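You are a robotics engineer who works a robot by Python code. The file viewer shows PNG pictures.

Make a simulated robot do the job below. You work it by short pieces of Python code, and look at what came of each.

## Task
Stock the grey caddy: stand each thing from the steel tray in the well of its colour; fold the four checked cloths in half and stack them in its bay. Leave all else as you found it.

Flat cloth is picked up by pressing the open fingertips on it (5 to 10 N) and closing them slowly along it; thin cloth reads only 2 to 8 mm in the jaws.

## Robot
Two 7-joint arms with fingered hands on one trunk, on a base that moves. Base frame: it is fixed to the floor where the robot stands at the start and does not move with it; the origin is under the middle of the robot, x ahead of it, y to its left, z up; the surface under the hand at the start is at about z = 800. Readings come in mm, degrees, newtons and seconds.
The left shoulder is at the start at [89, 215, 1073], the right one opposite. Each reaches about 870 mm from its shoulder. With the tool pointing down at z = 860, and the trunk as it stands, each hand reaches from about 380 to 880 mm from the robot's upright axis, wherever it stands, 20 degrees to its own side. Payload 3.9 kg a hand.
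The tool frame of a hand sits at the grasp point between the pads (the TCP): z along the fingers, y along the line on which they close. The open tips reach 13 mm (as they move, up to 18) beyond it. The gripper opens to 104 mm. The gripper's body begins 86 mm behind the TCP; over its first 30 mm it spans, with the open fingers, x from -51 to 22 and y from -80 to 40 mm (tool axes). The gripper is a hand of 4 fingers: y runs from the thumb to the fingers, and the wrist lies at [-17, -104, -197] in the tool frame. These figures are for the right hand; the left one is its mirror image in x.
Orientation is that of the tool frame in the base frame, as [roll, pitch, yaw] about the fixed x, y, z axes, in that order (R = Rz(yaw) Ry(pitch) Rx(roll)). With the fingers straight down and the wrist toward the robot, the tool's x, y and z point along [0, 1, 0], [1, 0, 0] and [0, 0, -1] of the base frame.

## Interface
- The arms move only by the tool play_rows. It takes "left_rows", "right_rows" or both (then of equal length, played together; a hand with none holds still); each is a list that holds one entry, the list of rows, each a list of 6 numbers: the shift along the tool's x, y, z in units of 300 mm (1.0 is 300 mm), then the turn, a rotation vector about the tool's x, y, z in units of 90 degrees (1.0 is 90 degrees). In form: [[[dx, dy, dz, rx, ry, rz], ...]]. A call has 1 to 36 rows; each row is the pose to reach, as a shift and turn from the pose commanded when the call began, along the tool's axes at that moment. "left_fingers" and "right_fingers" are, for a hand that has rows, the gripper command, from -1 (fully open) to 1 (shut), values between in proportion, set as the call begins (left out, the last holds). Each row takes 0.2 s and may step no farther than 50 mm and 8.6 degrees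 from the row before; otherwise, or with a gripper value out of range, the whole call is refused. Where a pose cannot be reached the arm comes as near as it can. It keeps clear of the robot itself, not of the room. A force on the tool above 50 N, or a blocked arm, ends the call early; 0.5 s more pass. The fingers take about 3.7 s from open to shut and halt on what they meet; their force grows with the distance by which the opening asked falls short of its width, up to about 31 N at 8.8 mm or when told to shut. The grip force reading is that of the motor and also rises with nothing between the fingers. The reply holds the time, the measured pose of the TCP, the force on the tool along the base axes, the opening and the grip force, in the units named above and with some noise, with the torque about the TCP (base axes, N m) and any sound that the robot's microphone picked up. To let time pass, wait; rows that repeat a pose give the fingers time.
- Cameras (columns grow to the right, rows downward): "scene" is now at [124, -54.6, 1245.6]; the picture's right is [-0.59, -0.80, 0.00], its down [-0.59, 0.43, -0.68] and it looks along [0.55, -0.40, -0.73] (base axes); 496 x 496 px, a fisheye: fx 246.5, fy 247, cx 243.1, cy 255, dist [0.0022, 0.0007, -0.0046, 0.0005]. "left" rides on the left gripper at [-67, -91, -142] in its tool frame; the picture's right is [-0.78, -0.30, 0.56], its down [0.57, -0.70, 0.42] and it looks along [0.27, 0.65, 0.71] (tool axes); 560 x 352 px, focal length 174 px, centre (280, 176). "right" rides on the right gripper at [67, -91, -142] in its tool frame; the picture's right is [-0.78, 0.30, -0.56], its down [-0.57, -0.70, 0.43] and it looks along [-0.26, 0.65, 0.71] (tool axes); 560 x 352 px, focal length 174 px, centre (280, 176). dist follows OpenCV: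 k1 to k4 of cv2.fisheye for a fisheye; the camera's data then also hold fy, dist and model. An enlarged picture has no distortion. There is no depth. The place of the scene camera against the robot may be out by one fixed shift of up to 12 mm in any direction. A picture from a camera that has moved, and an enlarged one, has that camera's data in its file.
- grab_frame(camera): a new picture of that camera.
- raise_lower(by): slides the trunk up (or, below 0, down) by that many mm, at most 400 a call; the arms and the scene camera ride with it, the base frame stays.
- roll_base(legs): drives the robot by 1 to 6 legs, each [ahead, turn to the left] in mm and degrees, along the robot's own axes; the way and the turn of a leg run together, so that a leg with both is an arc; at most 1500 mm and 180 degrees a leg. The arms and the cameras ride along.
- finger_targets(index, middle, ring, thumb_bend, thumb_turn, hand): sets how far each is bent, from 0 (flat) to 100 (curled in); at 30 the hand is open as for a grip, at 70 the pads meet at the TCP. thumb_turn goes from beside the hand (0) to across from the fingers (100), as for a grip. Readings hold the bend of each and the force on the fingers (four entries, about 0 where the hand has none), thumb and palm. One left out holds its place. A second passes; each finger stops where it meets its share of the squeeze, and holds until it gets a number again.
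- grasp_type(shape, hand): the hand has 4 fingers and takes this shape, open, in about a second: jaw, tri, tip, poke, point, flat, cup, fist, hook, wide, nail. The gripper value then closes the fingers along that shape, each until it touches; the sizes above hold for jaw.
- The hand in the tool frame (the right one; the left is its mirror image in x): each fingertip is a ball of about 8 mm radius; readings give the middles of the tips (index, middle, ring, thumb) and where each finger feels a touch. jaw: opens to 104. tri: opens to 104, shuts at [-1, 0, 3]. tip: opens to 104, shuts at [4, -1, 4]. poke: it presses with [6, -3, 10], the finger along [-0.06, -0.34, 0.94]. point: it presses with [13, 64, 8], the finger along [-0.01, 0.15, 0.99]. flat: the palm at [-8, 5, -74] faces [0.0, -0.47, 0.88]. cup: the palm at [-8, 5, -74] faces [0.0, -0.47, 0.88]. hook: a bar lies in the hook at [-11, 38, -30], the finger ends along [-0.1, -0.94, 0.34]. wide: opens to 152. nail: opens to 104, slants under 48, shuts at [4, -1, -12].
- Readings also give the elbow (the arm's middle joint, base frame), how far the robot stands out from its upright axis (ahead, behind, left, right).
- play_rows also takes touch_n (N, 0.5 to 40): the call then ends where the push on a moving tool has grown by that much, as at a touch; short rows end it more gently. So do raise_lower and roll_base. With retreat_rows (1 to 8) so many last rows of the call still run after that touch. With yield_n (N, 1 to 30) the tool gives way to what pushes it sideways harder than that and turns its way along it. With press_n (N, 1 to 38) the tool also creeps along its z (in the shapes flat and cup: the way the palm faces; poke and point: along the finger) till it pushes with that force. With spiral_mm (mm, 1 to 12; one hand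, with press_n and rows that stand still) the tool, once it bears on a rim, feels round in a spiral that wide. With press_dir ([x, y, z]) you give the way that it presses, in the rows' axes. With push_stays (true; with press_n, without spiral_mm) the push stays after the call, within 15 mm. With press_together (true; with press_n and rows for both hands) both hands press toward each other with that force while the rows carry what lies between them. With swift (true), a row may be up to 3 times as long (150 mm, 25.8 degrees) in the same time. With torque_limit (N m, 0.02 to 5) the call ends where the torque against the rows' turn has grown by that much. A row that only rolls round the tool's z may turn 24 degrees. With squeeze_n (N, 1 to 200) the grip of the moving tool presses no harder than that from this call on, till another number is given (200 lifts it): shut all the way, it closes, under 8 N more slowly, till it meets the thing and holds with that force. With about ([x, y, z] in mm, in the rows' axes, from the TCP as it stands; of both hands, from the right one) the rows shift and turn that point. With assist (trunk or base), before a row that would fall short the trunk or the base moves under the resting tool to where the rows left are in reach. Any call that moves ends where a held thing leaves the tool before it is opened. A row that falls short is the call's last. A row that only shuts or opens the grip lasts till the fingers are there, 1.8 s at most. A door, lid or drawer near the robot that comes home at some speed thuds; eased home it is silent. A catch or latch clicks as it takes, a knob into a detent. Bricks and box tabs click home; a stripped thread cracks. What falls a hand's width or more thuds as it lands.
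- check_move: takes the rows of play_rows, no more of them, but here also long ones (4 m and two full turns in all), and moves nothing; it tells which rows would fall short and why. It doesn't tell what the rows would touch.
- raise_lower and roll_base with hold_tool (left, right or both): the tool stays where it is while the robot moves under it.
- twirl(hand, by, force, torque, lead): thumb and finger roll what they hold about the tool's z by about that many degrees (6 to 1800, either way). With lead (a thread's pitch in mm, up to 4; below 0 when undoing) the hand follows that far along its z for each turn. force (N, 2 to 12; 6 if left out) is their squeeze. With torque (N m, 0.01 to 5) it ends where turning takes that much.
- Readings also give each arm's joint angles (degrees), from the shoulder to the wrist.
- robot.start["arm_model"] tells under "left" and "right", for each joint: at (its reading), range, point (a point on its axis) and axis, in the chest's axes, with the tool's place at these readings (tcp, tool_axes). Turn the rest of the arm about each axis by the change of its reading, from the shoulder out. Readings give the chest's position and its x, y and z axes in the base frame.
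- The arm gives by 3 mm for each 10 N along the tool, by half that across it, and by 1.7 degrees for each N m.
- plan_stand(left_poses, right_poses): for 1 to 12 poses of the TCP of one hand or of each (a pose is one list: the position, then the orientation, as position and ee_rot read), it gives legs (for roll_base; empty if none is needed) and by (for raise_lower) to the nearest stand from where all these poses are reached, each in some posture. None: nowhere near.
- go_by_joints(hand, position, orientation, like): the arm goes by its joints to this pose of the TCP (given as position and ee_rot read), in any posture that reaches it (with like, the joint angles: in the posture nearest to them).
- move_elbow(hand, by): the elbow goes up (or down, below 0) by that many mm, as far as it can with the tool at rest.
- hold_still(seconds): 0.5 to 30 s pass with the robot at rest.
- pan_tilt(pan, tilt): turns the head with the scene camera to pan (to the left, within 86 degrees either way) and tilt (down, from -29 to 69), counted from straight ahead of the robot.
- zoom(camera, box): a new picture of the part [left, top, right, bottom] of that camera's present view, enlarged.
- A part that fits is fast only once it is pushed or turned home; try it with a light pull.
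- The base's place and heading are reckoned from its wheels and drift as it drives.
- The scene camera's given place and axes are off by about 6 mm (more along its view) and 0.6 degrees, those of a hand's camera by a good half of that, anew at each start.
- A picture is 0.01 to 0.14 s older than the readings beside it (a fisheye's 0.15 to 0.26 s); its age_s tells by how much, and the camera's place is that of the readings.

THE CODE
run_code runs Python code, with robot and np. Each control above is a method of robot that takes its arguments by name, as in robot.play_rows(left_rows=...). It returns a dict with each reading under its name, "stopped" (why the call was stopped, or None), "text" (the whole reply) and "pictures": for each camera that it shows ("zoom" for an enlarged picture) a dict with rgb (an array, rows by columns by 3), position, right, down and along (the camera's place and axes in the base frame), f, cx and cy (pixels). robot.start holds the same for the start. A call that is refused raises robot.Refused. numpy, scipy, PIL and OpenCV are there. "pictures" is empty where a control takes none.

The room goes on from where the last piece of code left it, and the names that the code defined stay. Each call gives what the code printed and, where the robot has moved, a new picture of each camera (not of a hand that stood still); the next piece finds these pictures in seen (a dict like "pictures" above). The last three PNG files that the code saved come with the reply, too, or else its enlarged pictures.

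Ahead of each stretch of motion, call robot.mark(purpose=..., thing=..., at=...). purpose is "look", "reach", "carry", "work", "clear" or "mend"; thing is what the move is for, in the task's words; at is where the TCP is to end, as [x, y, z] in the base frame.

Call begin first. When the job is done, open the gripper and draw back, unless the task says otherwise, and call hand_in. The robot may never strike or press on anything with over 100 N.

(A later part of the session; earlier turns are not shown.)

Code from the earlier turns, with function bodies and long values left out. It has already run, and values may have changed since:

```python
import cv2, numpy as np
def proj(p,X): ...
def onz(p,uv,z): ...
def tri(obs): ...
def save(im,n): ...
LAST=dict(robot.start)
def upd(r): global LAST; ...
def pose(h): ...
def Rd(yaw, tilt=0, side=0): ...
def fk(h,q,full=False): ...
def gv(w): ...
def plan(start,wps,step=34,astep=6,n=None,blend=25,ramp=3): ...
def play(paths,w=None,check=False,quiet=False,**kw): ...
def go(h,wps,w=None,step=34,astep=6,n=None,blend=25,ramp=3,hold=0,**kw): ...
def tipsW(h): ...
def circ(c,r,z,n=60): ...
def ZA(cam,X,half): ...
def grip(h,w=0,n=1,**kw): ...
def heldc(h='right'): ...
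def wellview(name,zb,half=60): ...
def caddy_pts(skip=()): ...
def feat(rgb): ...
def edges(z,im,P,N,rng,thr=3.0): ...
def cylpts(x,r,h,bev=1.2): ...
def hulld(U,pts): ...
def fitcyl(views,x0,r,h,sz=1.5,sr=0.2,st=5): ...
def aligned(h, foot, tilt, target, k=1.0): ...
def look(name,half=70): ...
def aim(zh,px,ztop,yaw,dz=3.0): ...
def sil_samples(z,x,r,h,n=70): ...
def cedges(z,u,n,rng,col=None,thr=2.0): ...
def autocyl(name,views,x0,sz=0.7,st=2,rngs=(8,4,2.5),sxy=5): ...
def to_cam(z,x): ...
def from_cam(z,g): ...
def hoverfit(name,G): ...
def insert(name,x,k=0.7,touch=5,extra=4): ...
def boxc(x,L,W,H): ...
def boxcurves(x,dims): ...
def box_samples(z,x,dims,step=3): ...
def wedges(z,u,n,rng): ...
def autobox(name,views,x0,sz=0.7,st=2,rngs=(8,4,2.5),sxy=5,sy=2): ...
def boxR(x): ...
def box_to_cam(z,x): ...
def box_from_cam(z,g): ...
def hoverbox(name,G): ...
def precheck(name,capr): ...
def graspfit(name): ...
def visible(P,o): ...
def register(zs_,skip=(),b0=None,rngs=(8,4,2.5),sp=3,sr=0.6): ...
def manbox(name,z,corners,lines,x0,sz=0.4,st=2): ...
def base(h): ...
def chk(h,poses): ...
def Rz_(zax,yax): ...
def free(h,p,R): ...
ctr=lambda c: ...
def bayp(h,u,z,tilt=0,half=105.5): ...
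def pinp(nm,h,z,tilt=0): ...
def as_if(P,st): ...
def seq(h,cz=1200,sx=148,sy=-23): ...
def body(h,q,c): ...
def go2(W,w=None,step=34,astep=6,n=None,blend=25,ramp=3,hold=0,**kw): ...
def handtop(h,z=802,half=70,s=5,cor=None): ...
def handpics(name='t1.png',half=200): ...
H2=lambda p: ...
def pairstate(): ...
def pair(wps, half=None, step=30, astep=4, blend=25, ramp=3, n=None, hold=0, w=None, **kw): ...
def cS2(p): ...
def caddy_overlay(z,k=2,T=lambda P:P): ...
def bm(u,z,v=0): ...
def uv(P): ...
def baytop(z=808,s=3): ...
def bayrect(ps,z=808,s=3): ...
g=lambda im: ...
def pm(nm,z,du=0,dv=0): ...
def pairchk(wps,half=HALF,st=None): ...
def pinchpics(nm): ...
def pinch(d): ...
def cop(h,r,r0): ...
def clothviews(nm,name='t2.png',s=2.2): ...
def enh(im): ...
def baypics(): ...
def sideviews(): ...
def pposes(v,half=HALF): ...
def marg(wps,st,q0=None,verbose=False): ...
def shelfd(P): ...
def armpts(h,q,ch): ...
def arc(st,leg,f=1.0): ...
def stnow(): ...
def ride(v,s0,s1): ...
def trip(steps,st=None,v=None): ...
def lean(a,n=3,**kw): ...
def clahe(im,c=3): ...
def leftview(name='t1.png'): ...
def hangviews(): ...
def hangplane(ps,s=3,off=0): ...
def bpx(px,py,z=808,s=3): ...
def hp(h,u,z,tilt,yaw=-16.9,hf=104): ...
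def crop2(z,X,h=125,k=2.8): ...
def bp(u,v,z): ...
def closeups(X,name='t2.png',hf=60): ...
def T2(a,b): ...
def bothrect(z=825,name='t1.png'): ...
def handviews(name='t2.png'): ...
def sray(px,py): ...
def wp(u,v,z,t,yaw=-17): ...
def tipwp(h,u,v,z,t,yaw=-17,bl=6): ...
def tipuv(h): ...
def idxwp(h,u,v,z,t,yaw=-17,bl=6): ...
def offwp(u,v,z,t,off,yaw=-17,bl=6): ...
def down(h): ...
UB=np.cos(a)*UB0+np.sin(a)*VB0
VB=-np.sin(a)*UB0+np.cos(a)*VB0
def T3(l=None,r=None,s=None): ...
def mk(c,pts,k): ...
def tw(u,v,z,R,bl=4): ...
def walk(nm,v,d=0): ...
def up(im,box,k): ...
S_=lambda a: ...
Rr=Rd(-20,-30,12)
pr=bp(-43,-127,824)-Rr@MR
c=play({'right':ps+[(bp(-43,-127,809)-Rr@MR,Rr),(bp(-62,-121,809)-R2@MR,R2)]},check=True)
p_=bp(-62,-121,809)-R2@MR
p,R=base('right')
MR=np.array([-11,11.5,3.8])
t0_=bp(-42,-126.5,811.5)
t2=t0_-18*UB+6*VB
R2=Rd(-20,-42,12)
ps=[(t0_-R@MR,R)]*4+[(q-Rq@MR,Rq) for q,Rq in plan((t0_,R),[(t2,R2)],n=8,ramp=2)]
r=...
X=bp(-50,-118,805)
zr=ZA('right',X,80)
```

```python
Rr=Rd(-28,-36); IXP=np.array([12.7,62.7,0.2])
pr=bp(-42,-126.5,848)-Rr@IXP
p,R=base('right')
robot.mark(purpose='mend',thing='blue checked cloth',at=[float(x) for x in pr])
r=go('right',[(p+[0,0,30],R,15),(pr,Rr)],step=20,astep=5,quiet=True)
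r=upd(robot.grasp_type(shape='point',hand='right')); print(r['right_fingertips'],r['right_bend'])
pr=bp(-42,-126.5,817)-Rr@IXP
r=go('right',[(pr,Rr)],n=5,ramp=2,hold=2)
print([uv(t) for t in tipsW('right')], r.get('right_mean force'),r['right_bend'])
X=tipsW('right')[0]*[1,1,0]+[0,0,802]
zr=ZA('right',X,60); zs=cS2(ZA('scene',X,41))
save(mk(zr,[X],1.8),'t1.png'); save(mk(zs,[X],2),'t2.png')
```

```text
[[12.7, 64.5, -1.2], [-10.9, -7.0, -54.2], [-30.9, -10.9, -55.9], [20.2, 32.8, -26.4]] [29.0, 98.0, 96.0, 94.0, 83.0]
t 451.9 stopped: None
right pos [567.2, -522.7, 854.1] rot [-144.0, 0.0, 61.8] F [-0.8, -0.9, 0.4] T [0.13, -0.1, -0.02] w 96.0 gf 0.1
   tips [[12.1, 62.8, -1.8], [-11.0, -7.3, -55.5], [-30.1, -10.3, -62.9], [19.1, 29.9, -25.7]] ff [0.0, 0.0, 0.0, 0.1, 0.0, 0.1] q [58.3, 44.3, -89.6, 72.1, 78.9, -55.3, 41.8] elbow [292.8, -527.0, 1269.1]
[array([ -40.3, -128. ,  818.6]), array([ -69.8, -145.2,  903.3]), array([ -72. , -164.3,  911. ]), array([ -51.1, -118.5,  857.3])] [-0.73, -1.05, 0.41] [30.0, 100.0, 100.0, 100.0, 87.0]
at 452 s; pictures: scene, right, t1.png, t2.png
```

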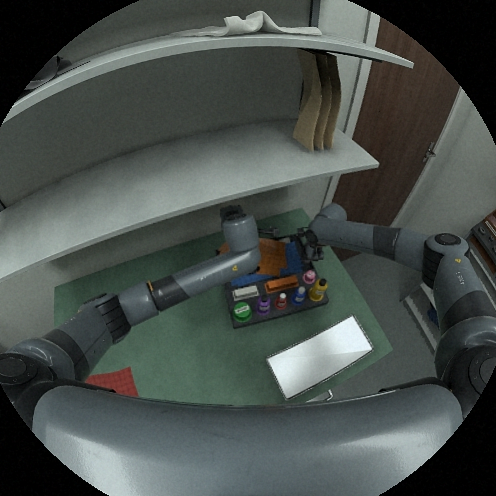

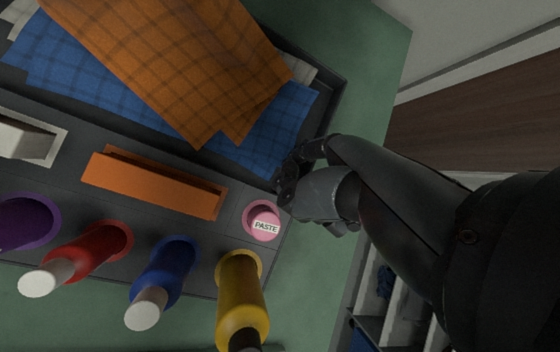

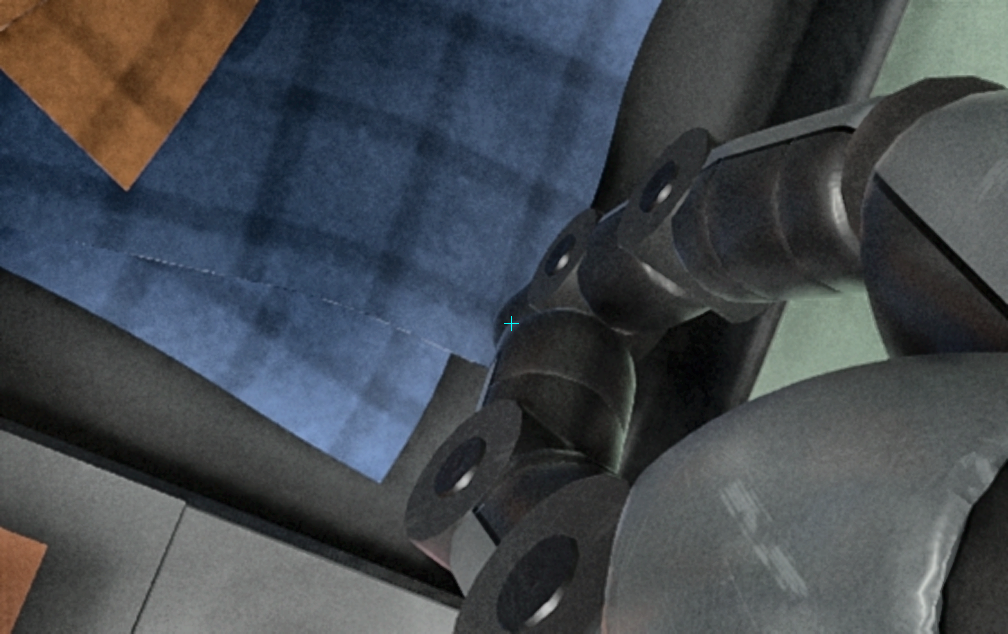

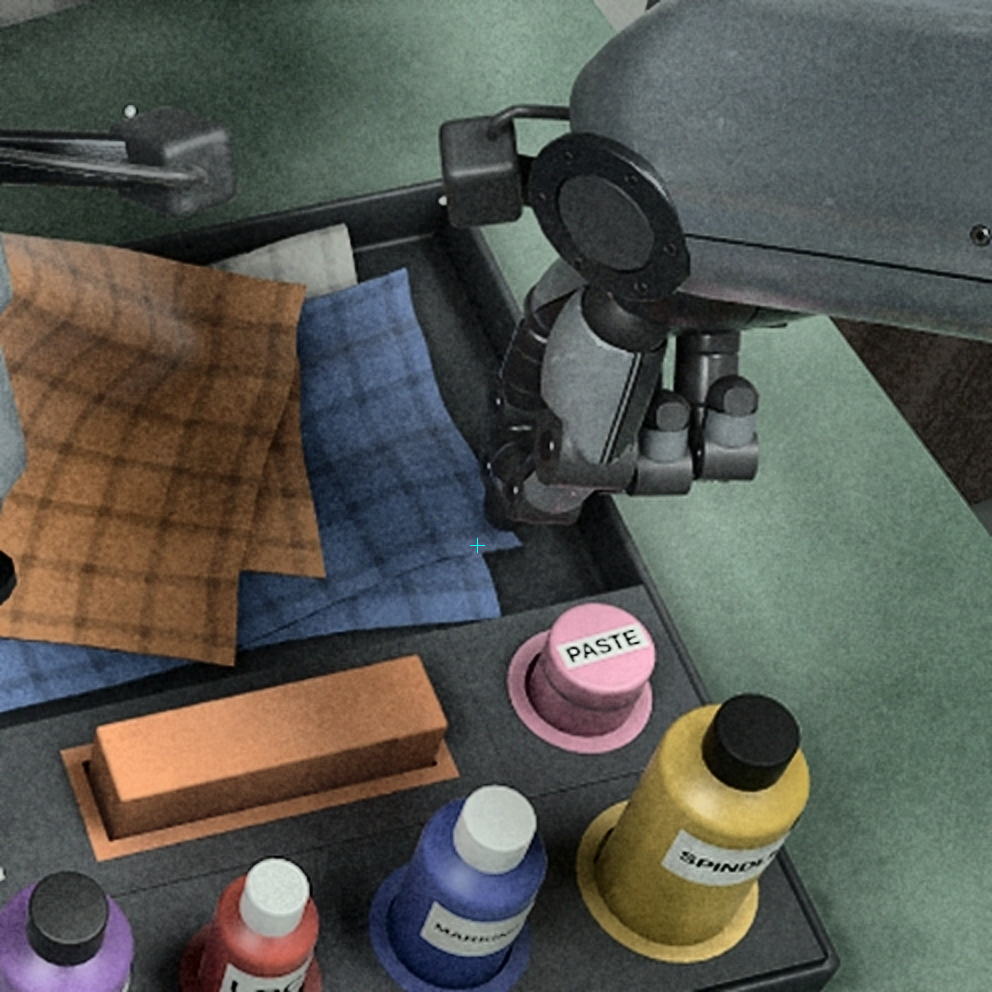

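```python
p,R=base('right')
t0_=bp(-41.5,-126.5,810.5); t2=t0_-19*UB+7*VB; R2=Rd(-26,-43)
robot.mark(purpose='mend',thing='blue checked cloth',at=[float(x) for x in t2-R2@IXP])
ps=[(t0_+[0,0,3]-R@IXP,R)]+[(t0_-R@IXP,R)]*4+[(q-Rq@IXP,Rq) for q,Rq in plan((t0_,R),[(t2,R2)],n=8,ramp=2)]
r=go('right',[(t0_-R@IXP,R)],n=2,ramp=1,quiet=True)
r=play({'right':ps[1:]},press_n=2.5,press_dir=down('right'))
print([uv(t) for t in tipsW('right')],r.get('right_touch'))
X=bp(-50,-118,805)
zr=ZA('right',X,80); zs=cS2(ZA('scene',X,41))
save(mk(zr,[],1.8),'t1.png'); save(baytop(),'t2.png'); bothrect(805,'t3.png')
```

```text
t 455.5 stopped: None
right pos [555.7, -514.6, 852.3] rot [-137.3, 0.3, 63.8] F [-0.2, -1.5, 2.6] T [0.09, -0.25, -0.07] w 96.0 gf 0.2
   tips [[13.3, 61.1, 0.4], [-11.0, -7.3, -55.5], [-30.1, -10.3, -62.9], [19.1, 29.9, -25.7]] ff [0.0, 0.0, 0.0, 0.0, 0.0, 0.0] q [58.4, 40.4, -88.5, 66.3, 84.4, -61.6, 35.0] elbow [307.0, -516.0, 1260.9]
[array([ -60.6, -119.2,  810.5]), array([ -77. , -140.5,  898.1]), array([ -77.6, -159.7,  905.7]), array([ -64.7, -112.4,  850.8])] None
at 456 s; pictures: scene, right, t1.png, t2.png, t3.png
```

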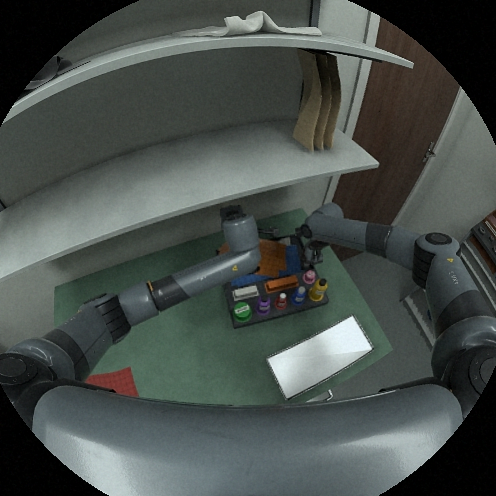

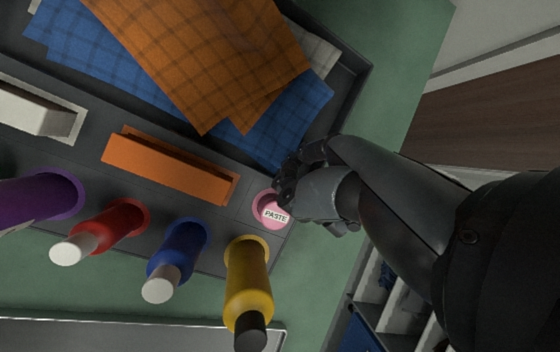

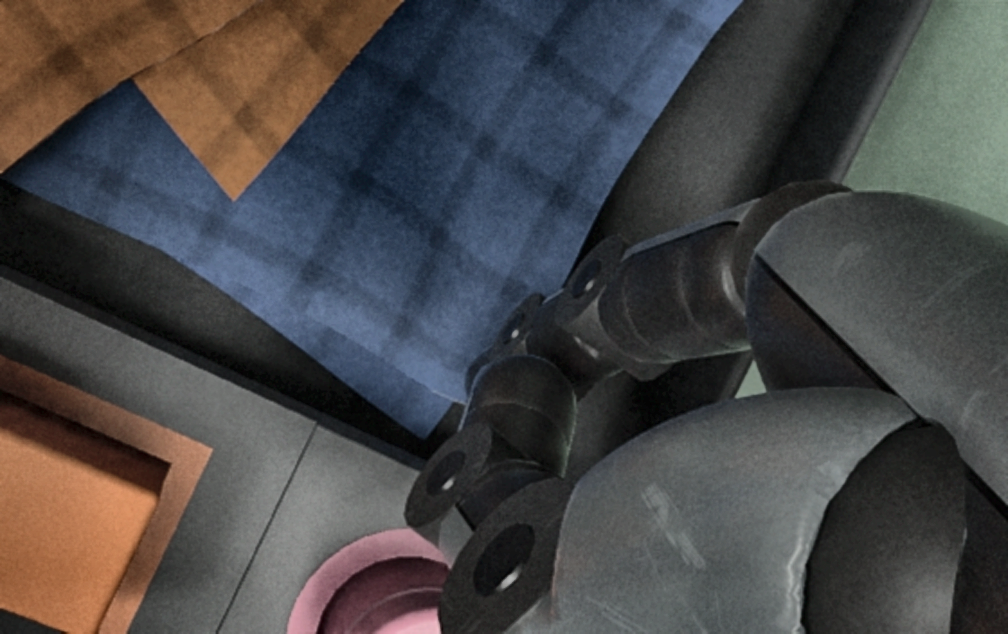

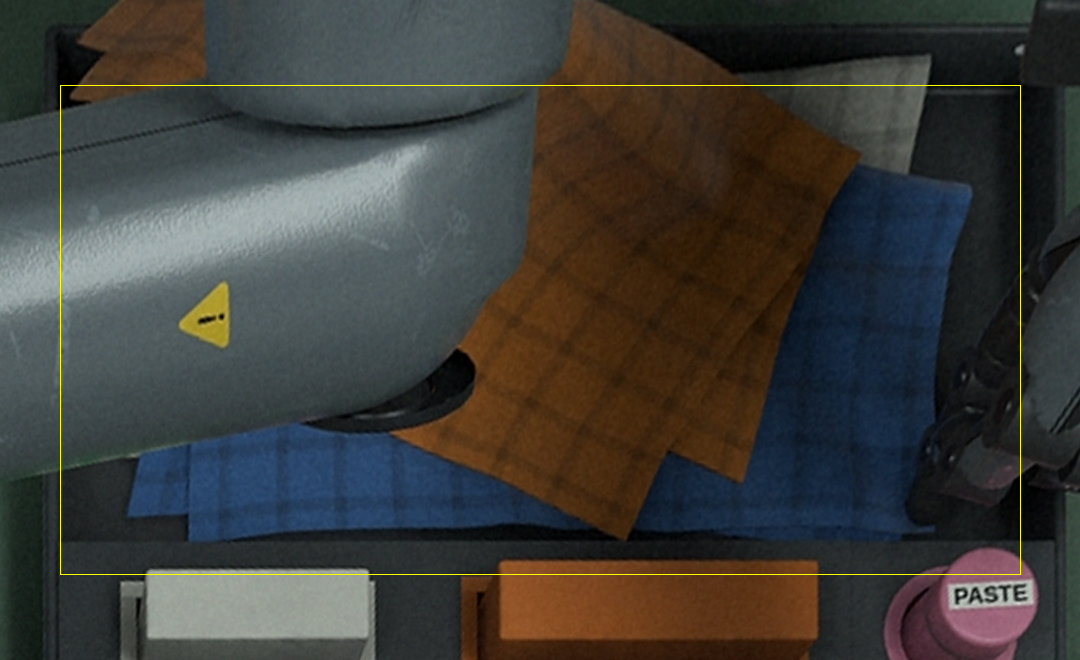

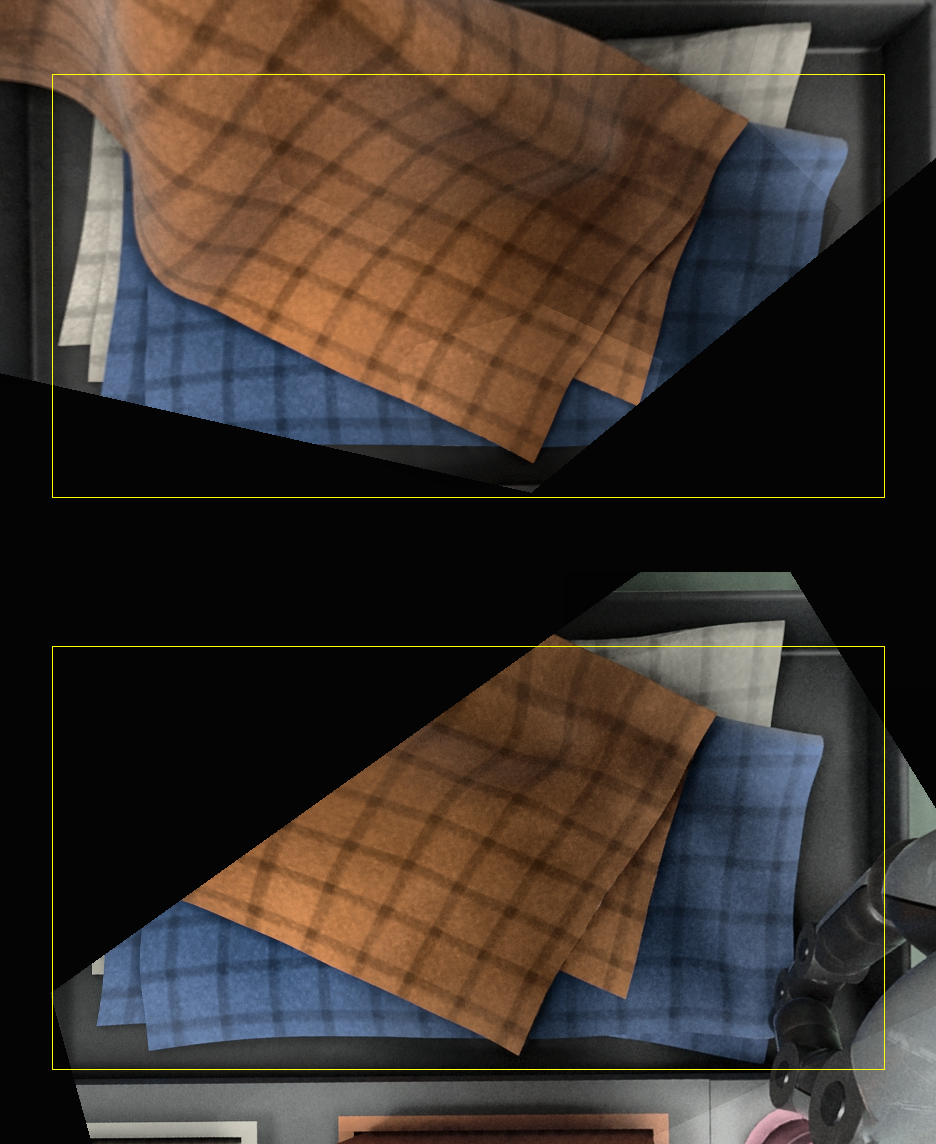

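```python
X=bp(45,-55,835)
zl=ZA('left',X,50); zr=ZA('right',X,70)
save(np.vstack([mk(zl,[],1.8),mk(zr,[],1.8)]),'t1.png')
print(uv(np.array(zl['position'])),uv(np.array(zr['position'])))
```

```text
[ -74.    30.  1089.1] [ -66.   -62.8 1018.4]
at 456 s; pictures: t1.png
```

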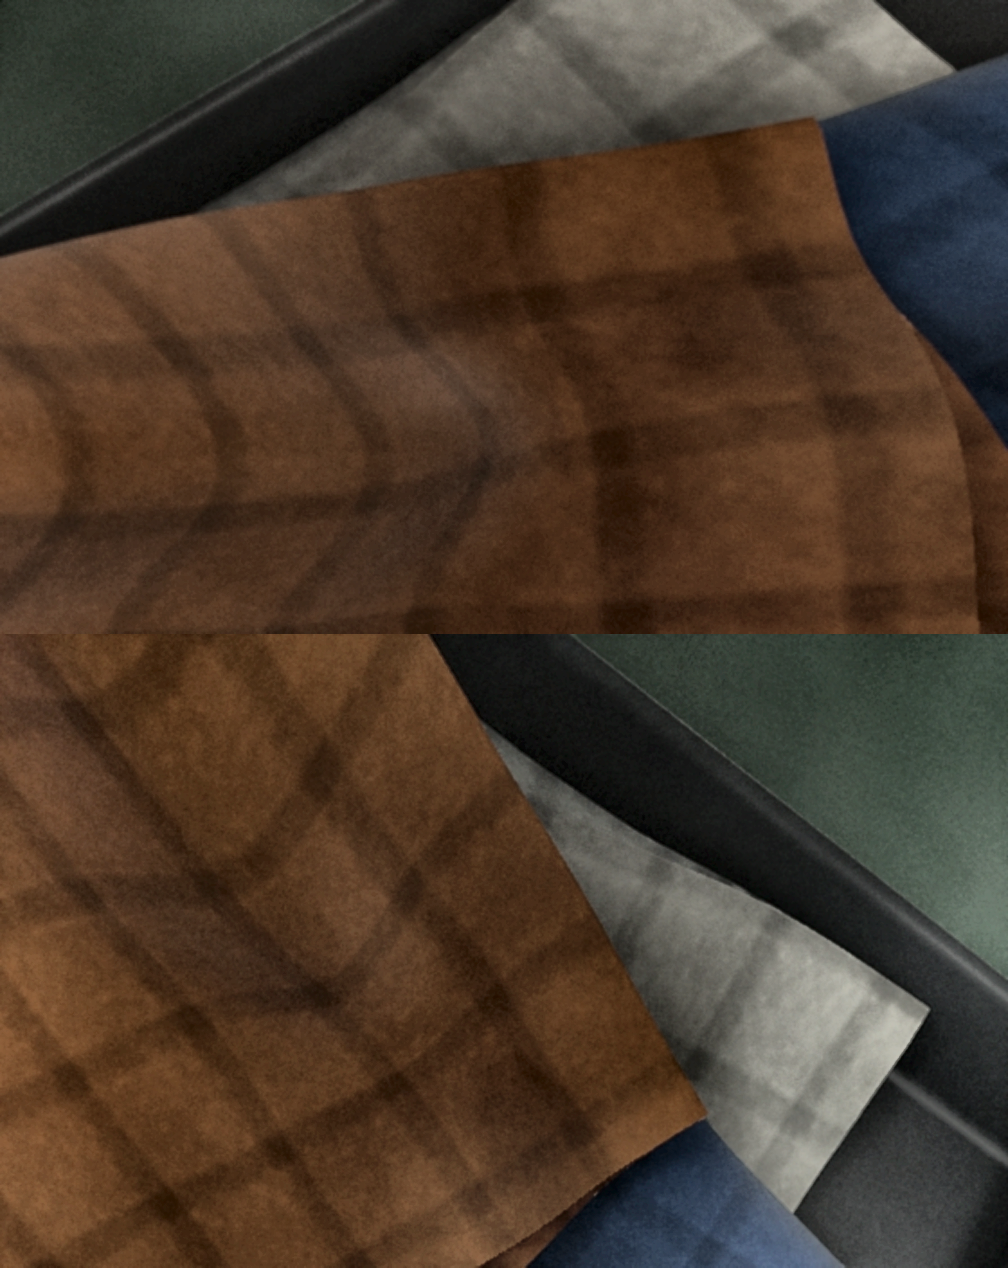

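```python
for nm_,a_,b_ in [('fold end',(818,120),(707,1112)),('e1',(705,135),(668,1055)),('e2',(525,165),(607,942)),('e3',(362,192),(518,783)),('e4',(222,212),(428,634)),
    ('7x1',(770,270),(578,1135)),('7x2',(540,303),(500,997)),('7x3',(402,325),(410,885)),('7x4',(305,342),(320,770)),
    ('6x1',(845,412),(478,1210)),('6x2',(612,447),(395,1085)),('6x3',(487,465),(318,997)),('6x4',(372,497),(200,885)),('5x2',(622,612),(275,1145)),('5x3',(422,615),(197,1027))]:
    b_=(b_[0],b_[1]-634)
    X_,e_=T3(l=a_,r=b_); print(nm_,X_,e_,'right ray',uv(onz(zr,np.array(b_)/1.8,X_[2])))
```

```text
fold end [ 45.2 -92.6 832.6] [4.5, 4.5] right ray [ 40.1 -91.2 832.6]
e1 [ 48.6 -83.9 833.7] [5.1, 5.1] right ray [ 42.8 -82.5 833.7]
e2 [ 55.7 -69.4 834.3] [5.0, 5.0] right ray [ 50.  -68.2 834.3]
e3 [ 55.8 -50.9 847.8] [4.5, 4.5] right ray [ 50.6 -50.  847.8]
e4 [ 56.7 -35.9 857.4] [4.7, 4.7] right ray [ 51.1 -35.2 857.4]
7x1 [ 34.6 -77.5 828.4] [4.8, 4.8] right ray [ 29.2 -76.5 828.4]
7x2 [ 43.2 -59.3 829.4] [4.4, 4.4] right ray [ 38.3 -58.5 829.4]
7x3 [ 42.2 -43.7 841.4] [4.9, 4.9] right ray [ 36.7 -43.  841.4]
7x4 [ 38.5 -31.2 855.8] [4.9, 4.9] right ray [ 32.9 -30.7 855.8]
6x1 [ 17.5 -69.  829.5] [5.0, 5.0] right ray [ 12.1 -68.4 829.5]
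6x2 [ 25.3 -51.5 829.2] [4.5, 4.5] right ray [ 20.4 -51.  829.2]
6x3 [ 25.5 -38.7 838.1] [4.9, 4.9] right ray [ 20.2 -38.4 838.1]
6x4 [ 21.3 -24.2 853.7] [5.0, 5.0] right ray [ 15.8 -24.  853.7]
5x2 [ 11.5 -39.9 824.7] [4.8, 4.8] right ray [  6.4 -39.7 824.7]
5x3 [ 18.9 -24.7 826.6] [5.1, 5.1] right ray [ 13.4 -24.6 826.6]
at 456 s; pictures: none, as the robot has not moved
```

```python
Rg=Rd(-33,10,35)
Cc=bp(35,-29.5,847)      # middle between the tips
Pg=Cc-Rg@np.array([0,0,3.5])
hov=Pg-55*Rg[:,2]
p,R=base('right')
mid=(bp(5,-105,900),Rd(-25,-10,15))
ps1=plan((p,R),[(p+[0,0,30],R,15),mid],step=22,astep=6)
ps2=plan(mid,[(hov,Rg,15),(Pg-24*Rg[:,2],Rg)],step=16,astep=5)
print(len(ps1),len(ps2),uv(hov),uv(Pg+Rg@np.array([67,-91,-142])),uv(Pg+Rg@np.array([-35,30,-28])),uv(mid[0]+mid[1]@np.array([67,-91,-142])))
c=play({'right':ps1+ps2+[(Pg,Rg)]},check=True)
if 'every row is in reach' in c['text']:
    robot.mark(purpose='mend',thing='orange checked cloth',at=[float(x) for x in Pg])
    r=play({'right':ps1},quiet=True)
    r=upd(robot.grasp_type(shape='tri',hand='right'))
    r=play({'right':ps2+[ps2[-1]]*2},w=40)
    print([uv(t) for t in tipsW('right')])
    zl=ZA('left',Cc,60); zr=ZA('right',Cc,80)
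    pts=[Pg+Rg@np.array(t) for t in np.array(LAST['right_fingertips'])[[0,1,3]]]
    save(np.vstack([mk(zl,pts,1.8),mk(zr,pts,1.8)]),'t1.png')
    print(uv(np.array(zl['position'])),uv(np.array(zr['position'])))
```

```text
11 11 [ 17.2 -59.1 894.2] [-85.2 -22.4 986.4] [ 48.5 -82.6 857.9] [ -52.6  -67.5 1068. ]
every row is in reach
right fingertips at the last pose, as now bent (base frame): [[771.0, -486.0, 866.0], [682.0, -491.0, 887.0], [670.0, -506.0, 880.0], [736.0, -476.0, 886.0]]
t 462.2 stopped: None
right pos [706.6, -473.8, 869.3] rot [167.5, -34.3, 64.4] F [1.0, -0.8, -0.2] T [0.07, 0.07, 0.12] w 40.0 gf 0.1
   tips [[9.6, 28.2, 3.9], [-10.4, 27.6, 3.1], [-30.9, -7.0, -54.1], [0.2, -29.0, 2.7]] ff [0.0, 0.1, 0.0, 0.1, 0.0, 0.0] q [24.9, 31.6, -52.6, 67.6, 15.3, -7.8, 72.5] elbow [214.0, -460.0, 1141.0]
[array([ 56.2, -41.8, 876.6]), array([ 52.6, -58.3, 865.9]), array([ -0.3, -94.1, 894.3]), array([  0.7, -33.8, 862. ])]
[ -73.7   29.8 1089. ] [ -92.6  -34.9 1006.1]
at 462 s; pictures: scene, right, t1.png
```

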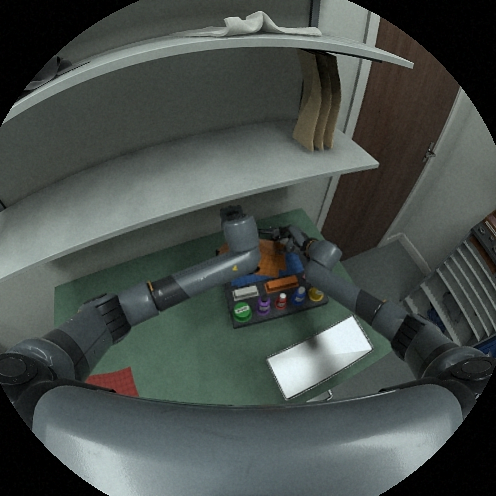

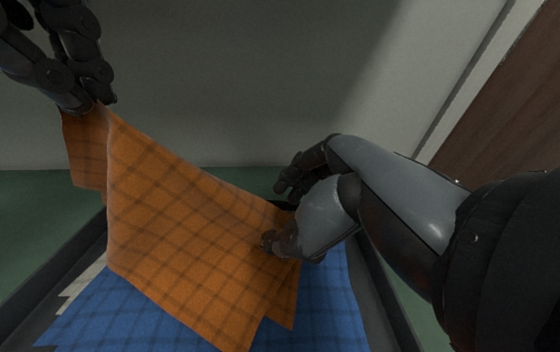

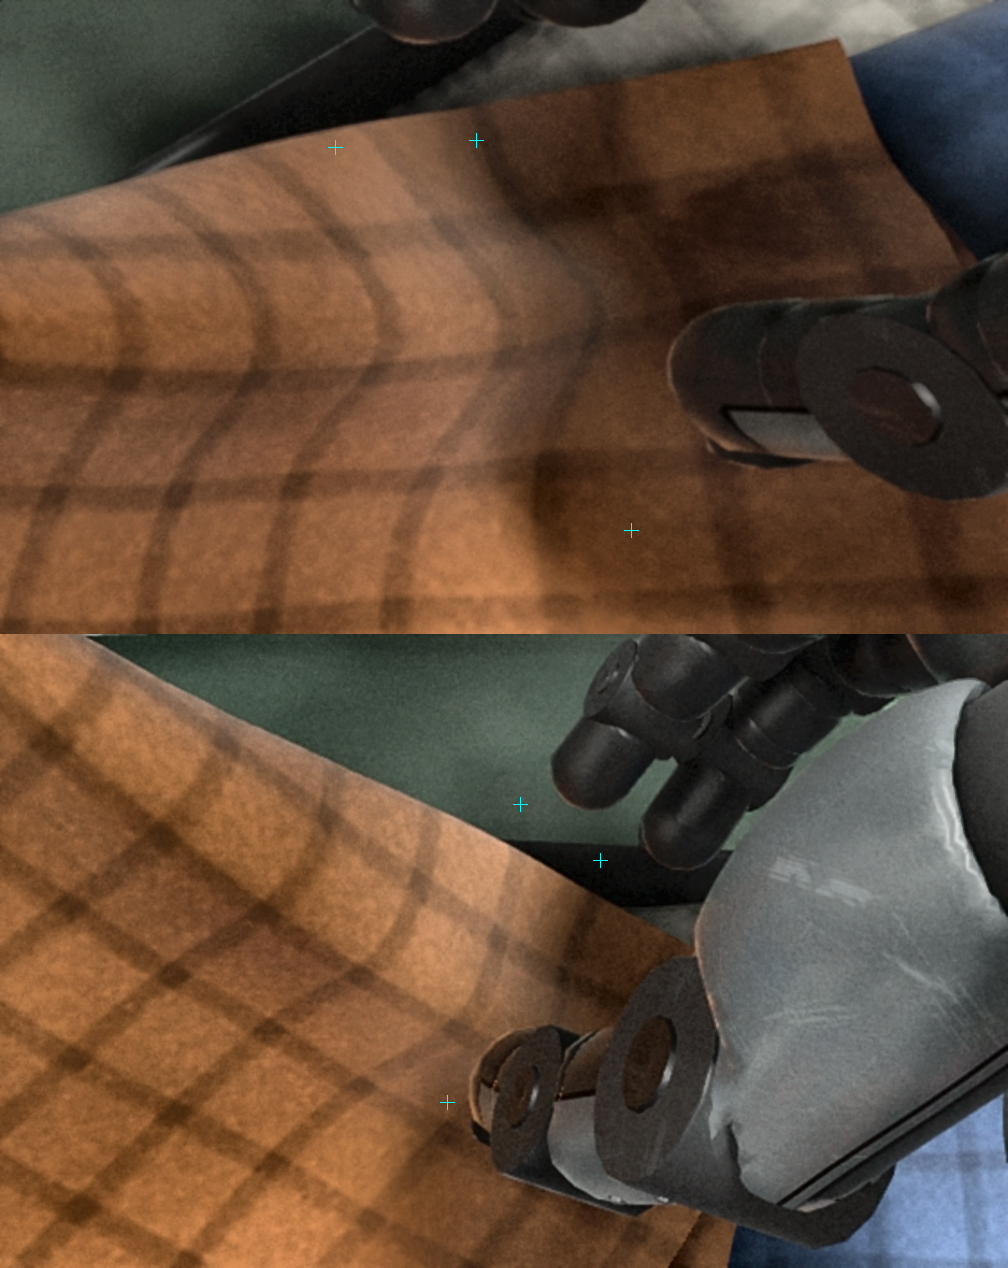

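```python
zl=ZA('left',Cc+[0,0,12]+8*UB,75); zr=ZA('right',Cc,80)
T_=tipsW('right'); pts=[T_[0],T_[1],T_[3]]
save(np.vstack([mk(zl,pts,1.8),mk(zr,pts,1.8)]),'t1.png')
print([(proj(zl,t)*1.8).round() for t in pts],[(proj(zr,t)*1.8).round() for t in pts])
```

```text
[array([499., 178.]), array([624., 171.]), array([781., 505.])] [array([588., 122.]), array([674., 183.]), array([525., 440.])]
at 462 s; pictures: t1.png
```

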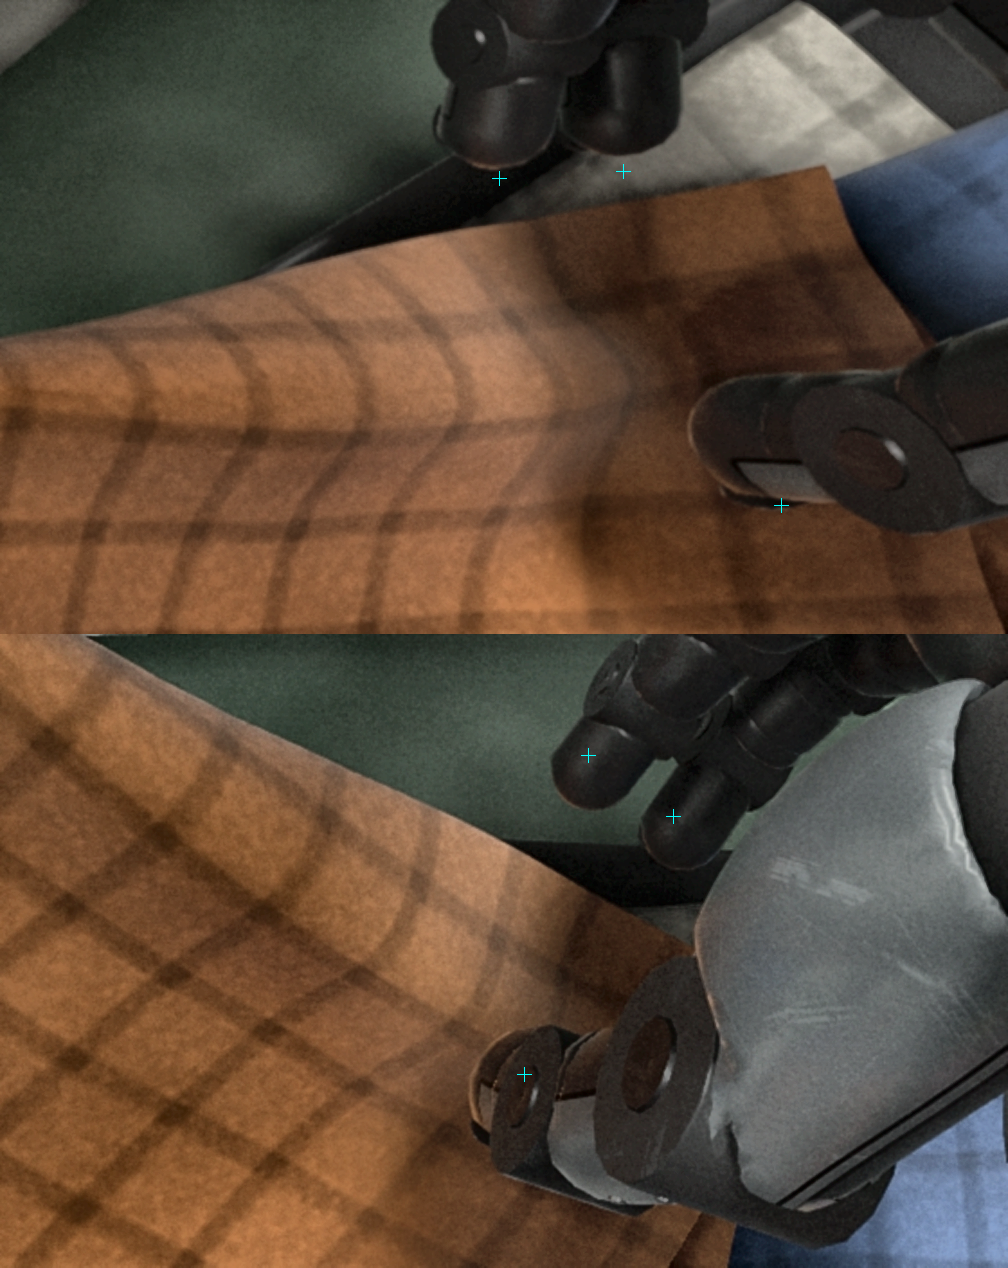

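```python
pr_,Rr_=pose('right')
def TT(a,b,oa=(12,65),ob=(-4,-10)):
    X,e=tri([(zl,(np.array(a)+oa)/1.8),(zr,(np.array(b)+ob-[0,634])/1.8)]); return (Rr_.T@(X-pr_)).round(1),uv(X),e[0]
for nm_,a_,b_ in [('index',(495,118),(595,767)),('middle',(618,105),(684,827)),('thumb',(748,432),(518,1085)),
   ('6x4',(550,420),(455,1030)),('6x5',(455,430),(360,972)),('6x6',(360,437),(262,912)),('7x3',(570,305),(560,975)),('7x4',(517,320),(495,937)),('7x5',(425,325),(420,880)),
   ('e3',(535,220),(595,897)),('e4',(460,230),(520,850)),('e5',(365,252),(432,810)),('5x3',(590,505),(445,1140)),('5x4',(493,513),(362,1088)),('5x5',(395,525),(268,1028))]:
    print(nm_,TT(a_,b_))
```

```text
index (array([ 9.7, 26.8,  2.5]), array([ 54.5, -42. , 877.5]), 0.4)
middle (array([-11.1,  27.6,   2.4]), array([ 52.3, -59.2, 866. ]), 0.2)
thumb (array([  0.1, -27.7,   5.7]), array([  2.8, -32.7, 859.7]), 0.9)
6x4 (array([  3.2, -14.9,  33.3]), array([ 23.7, -19.8, 841.6]), 0.4)
6x5 (array([ 25.1, -18. ,  25.8]), array([ 21.5,  -4.9, 859.4]), 0.2)
6x6 (array([ 44.6, -20.3,  19.9]), array([ 20.3,   8.6, 874.7]), 0.0)
7x3 (array([-12.6,   5.9,  34.8]), array([ 41.6, -37.9, 835.2]), 0.4)
7x4 (array([ 6.4, -0.2, 24.7]), array([ 35.4, -25.8, 852.9]), 0.4)
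7x5 (array([24.5, -1.3, 21. ]), array([ 35.7, -12.6, 866. ]), 0.8)
e3 (array([-11. ,  20.9,  29.2]), array([ 54.2, -43.7, 843.3]), 0.9)
e4 (array([ 9.7, 15.8, 21.8]), array([ 50. , -29.1, 860.1]), 0.5)
e5 (array([27.9, 12.5, 21.7]), array([ 49.4, -13.4, 869.8]), 0.4)
5x3 (array([-10.8, -25. ,  52.5]), array([ 18.1, -18.6, 816.4]), 0.2)
5x4 (array([  9.5, -26.2,  48.2]), array([ 18.6,  -4. , 831.1]), 0.1)
5x5 (array([ 30.9, -28.2,  41.6]), array([ 17.6,  10.7, 848.1]), 0.7)
at 462 s; pictures: none, as the robot has not moved
```

```python
q_=np.array(LAST['right_joint angles'],float); ch=(np.array(LAST['chest position']),np.array(LAST['chest axes']).T)
pts=fk('right',q_,True)[2]@ch[1].T+ch[0]
print([uv(x) for x in pts])
print([uv(pr_+Rr_@np.array(x)) for x in ([-51,-80,-86],[-51,-80,-116],[-17,-104,-197],[-51,40,-100])])
zs=cS2(ZA('scene',bp(-120,-135,920),60)); save(mk(zs,[bp(-173,-135,925)],2),'t1.png')
```

```text
[array([-545.5,   55.2, 1365.3]), array([-553.9,  -13.7, 1367.2]), array([-530.1,  -64.2, 1300.7]), array([-450.9, -164.8, 1141.2]), array([-360.3, -153.1, 1074.4]), array([-133.9, -126.4, 1000.2]), array([ -89.3, -113.7,  970.6])]
[array([ -81.7, -105.8,  895.6]), array([ -90.8, -121. ,  919.8]), array([-133.5, -127.4, 1000. ]), array([  27.1, -147.1,  928.4])]
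at 462 s; pictures: t1.png
```

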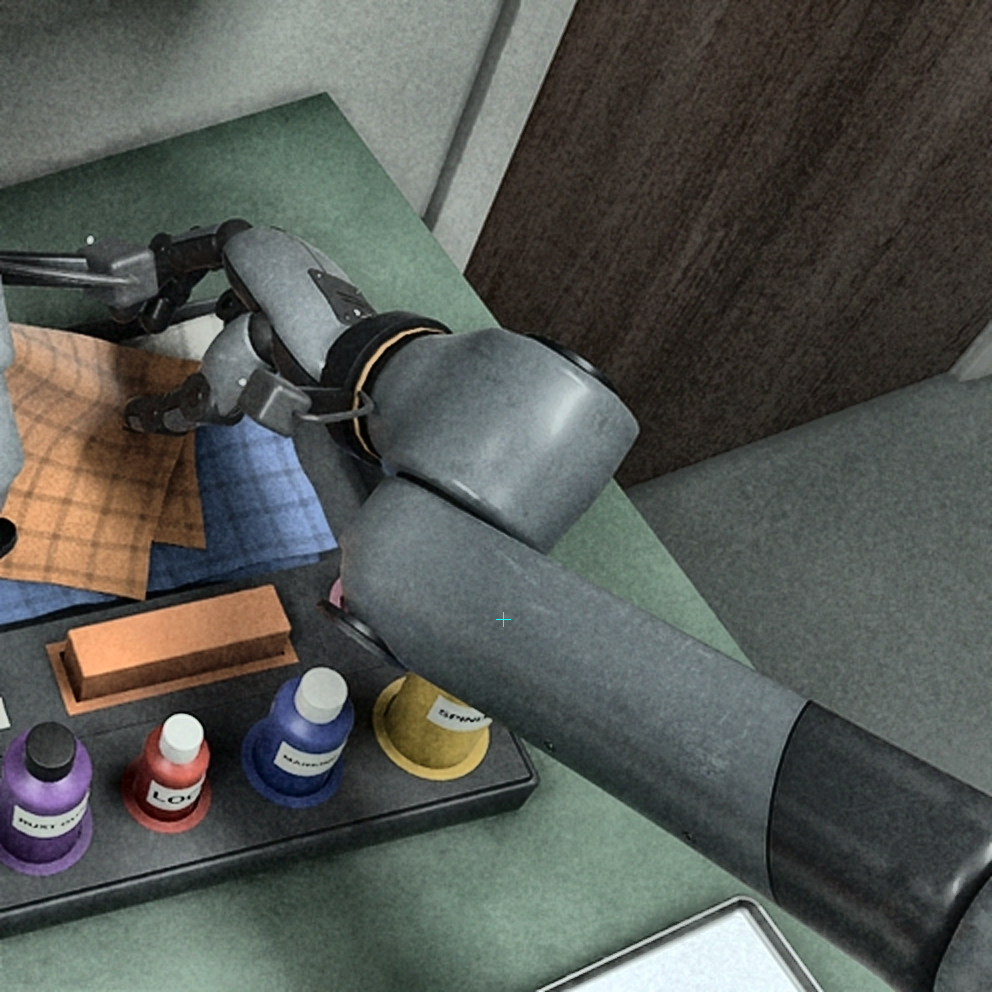

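```python
P5w=pr_+Rr_@np.array([-2,-10,30.]); P4w=pr_+Rr_@np.array([-2,18,25.5]); print(uv(P5w),uv(P4w))
Rg=Rd(-33,11,21)
# thumb centre 13 behind the shoulder and 3 below it
th=P5w-14*Rg[:,1]+3*Rg[:,2]
Pg=th-Rg@np.array([0,-24,2.7])
print('TCP',uv(Pg),'index',uv(Pg+Rg@np.array([9.3,23,3.9])),'middle',uv(Pg+Rg@np.array([-10.5,23,3.5])),'wrist',uv(Pg+Rg@np.array([-17,-104,-197])),'cam',uv(Pg+Rg@np.array([67,-91,-142])))
print('P5,P4 in tool',(Rg.T@(P5w-Pg)).round(1),(Rg.T@(P4w-Pg)).round(1))
```

```text
[ 26.6 -27.2 842.2] [ 51.6 -37.4 850.8]
TCP [ 36.1 -30.  843.8] index [ 60.7 -27.  847.9] middle [ 56.4 -45.2 841.3] wrist [-119.4  -72.6  998.5] cam [-74.4  16.2 980.2]
P5,P4 in tool [  0.  -10.   -0.3] [-1.1 18.1 -4.3]
at 462 s; pictures: none, as the robot has not moved
```

```python
Pg=th-Rg@np.array([0,-20.5,2.7])
robot.mark(purpose='mend',thing='orange checked cloth',at=[float(x) for x in Pg])
ps=plan(base('right'),[(Pg-26*Rg[:,2],Rg)],n=5,ramp=2)
ps+=plan(ps[-1],[(Pg,Rg)],n=5,ramp=2)
r=play({'right':ps+[ps[-1]]},w=24)
print([uv(t) for t in tipsW('right')],r.get('right_touch'))
zl=ZA('left',Cc,60); zr=ZA('right',Cc,70)
save(np.vstack([mk(zl,[],1.8),mk(zr,[],1.8)]),'t1.png')
zs=cS2(ZA('scene',Cc,41)); save(mk(zs,[],2),'t2.png')
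```

```text
t 464.5 stopped: None
right pos [716.6, -461.6, 843.0] rot [167.9, -20.6, 61.6] F [0.4, -0.5, -0.1] T [0.05, 0.03, 0.05] w 23.2 gf 0.1
   tips [[9.1, 19.6, 4.2], [-10.8, 19.6, 4.7], [-30.9, -7.0, -54.1], [0.0, -19.7, 3.7]] ff [0.1, 0.1, 0.0, 0.0, 0.1, 0.1] q [22.6, 20.6, -45.2, 62.6, -3.9, -19.9, 71.2] elbow [232.0, -414.1, 1116.9]
[array([ 54.8, -25.1, 846.2]), array([ 50.9, -43.1, 838.7]), array([  5.5, -71. , 880.3]), array([ 15.9, -22.4, 835.7])] None
at 465 s; pictures: scene, right, t1.png, t2.png
```

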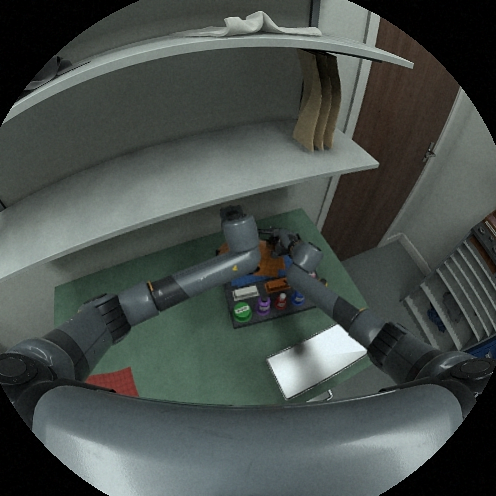

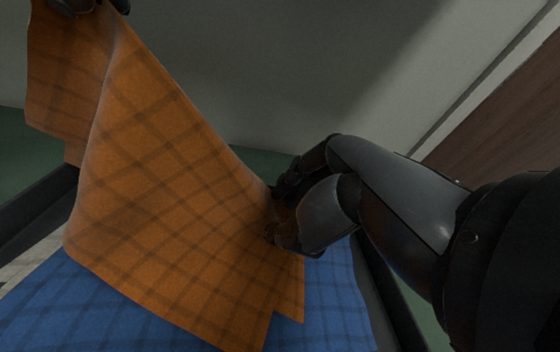

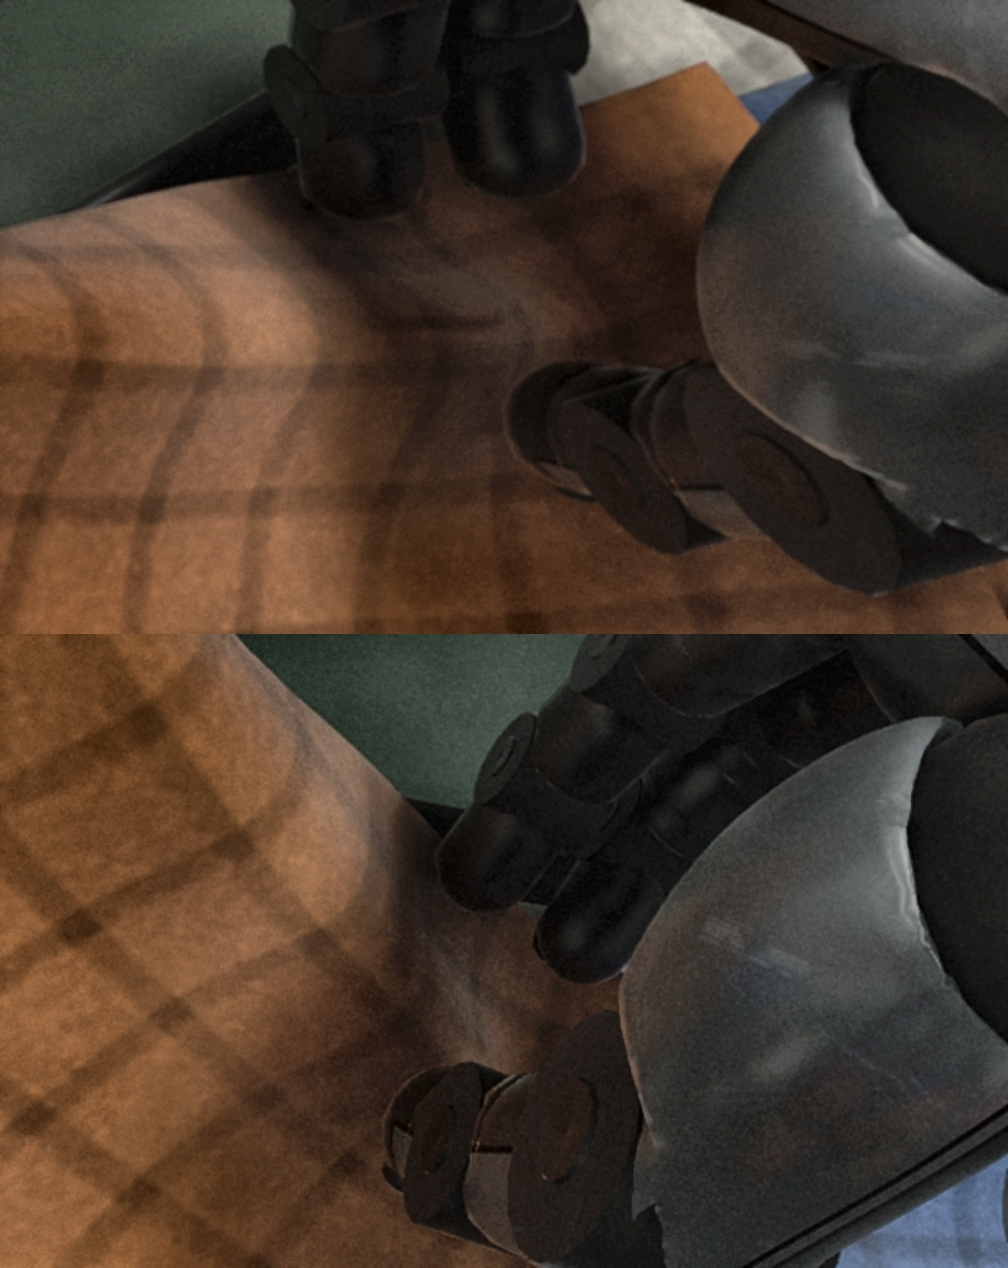

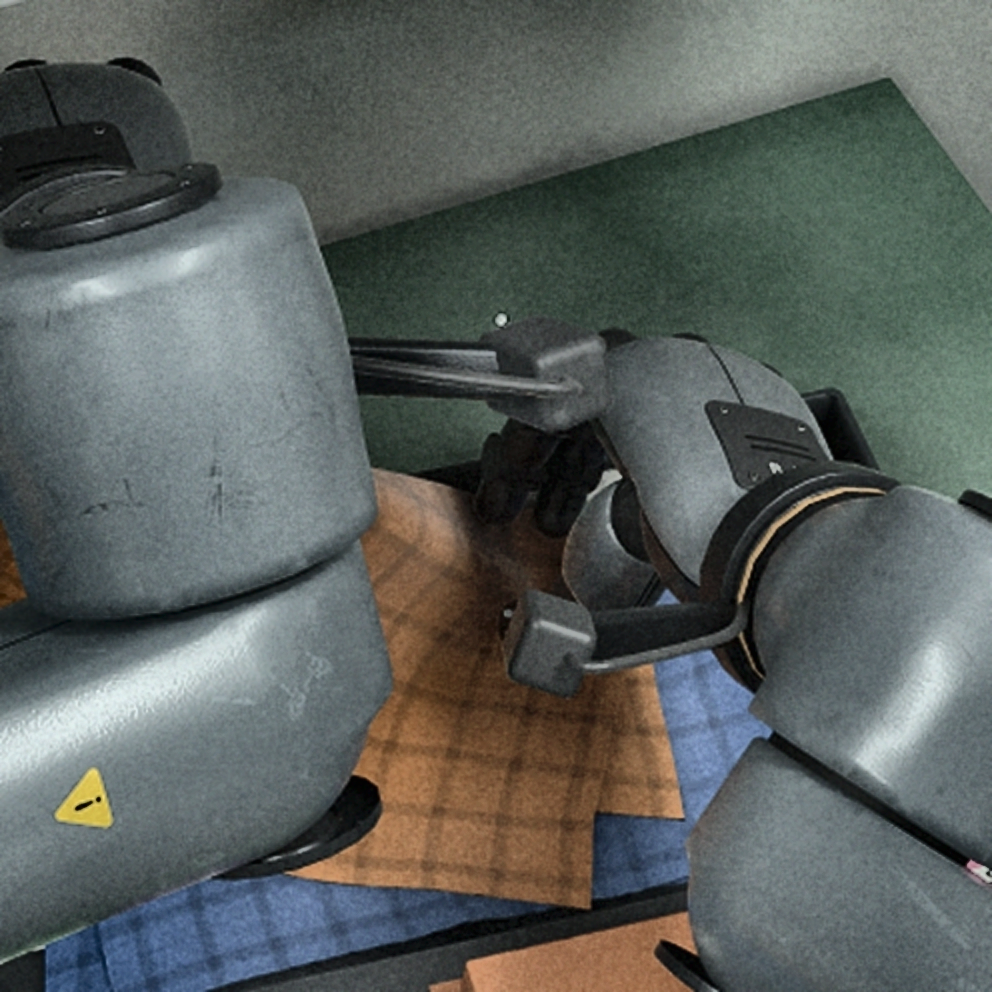

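```python
p,R=base('right')
t_=p+3*R[:,0]+2.5*R[:,2]
robot.mark(purpose='mend',thing='orange checked cloth',at=[float(x) for x in t_])
r=play({'right':[(p+(t_-p)*0.5,R)]+[(t_,R)]*5},w=0)
print([uv(t) for t in tipsW('right')],r.get('right_touch'))
zl=ZA('left',Cc,50); zr=ZA('right',Cc,60)
save(np.vstack([mk(zl,[],1.8),mk(zr,[],1.8)]),'t1.png')
```

```text
t 466.3 stopped: None
right pos [718.7, -458.8, 842.0] rot [168.0, -20.6, 61.5] F [0.3, -0.9, -0.3] T [0.08, 0.01, 0.1] w 0.0 gf 16.3
   tips [[7.1, 3.1, 4.2], [-11.9, 2.5, 4.7], [-30.9, -7.0, -54.1], [-1.5, -7.9, 4.3]] ff [0.1, 0.0, 0.1, 0.0, 0.0, 0.1] q [22.7, 19.8, -45.0, 62.0, -4.4, -19.9, 71.2] elbow [233.9, -411.2, 1117.2]
[array([ 40.2, -19. , 841.3]), array([ 35.9, -36. , 834. ]), array([  6.7, -67.8, 879.3]), array([ 28.1, -23.7, 836. ])] None
at 466 s; pictures: scene, right, t1.png
```

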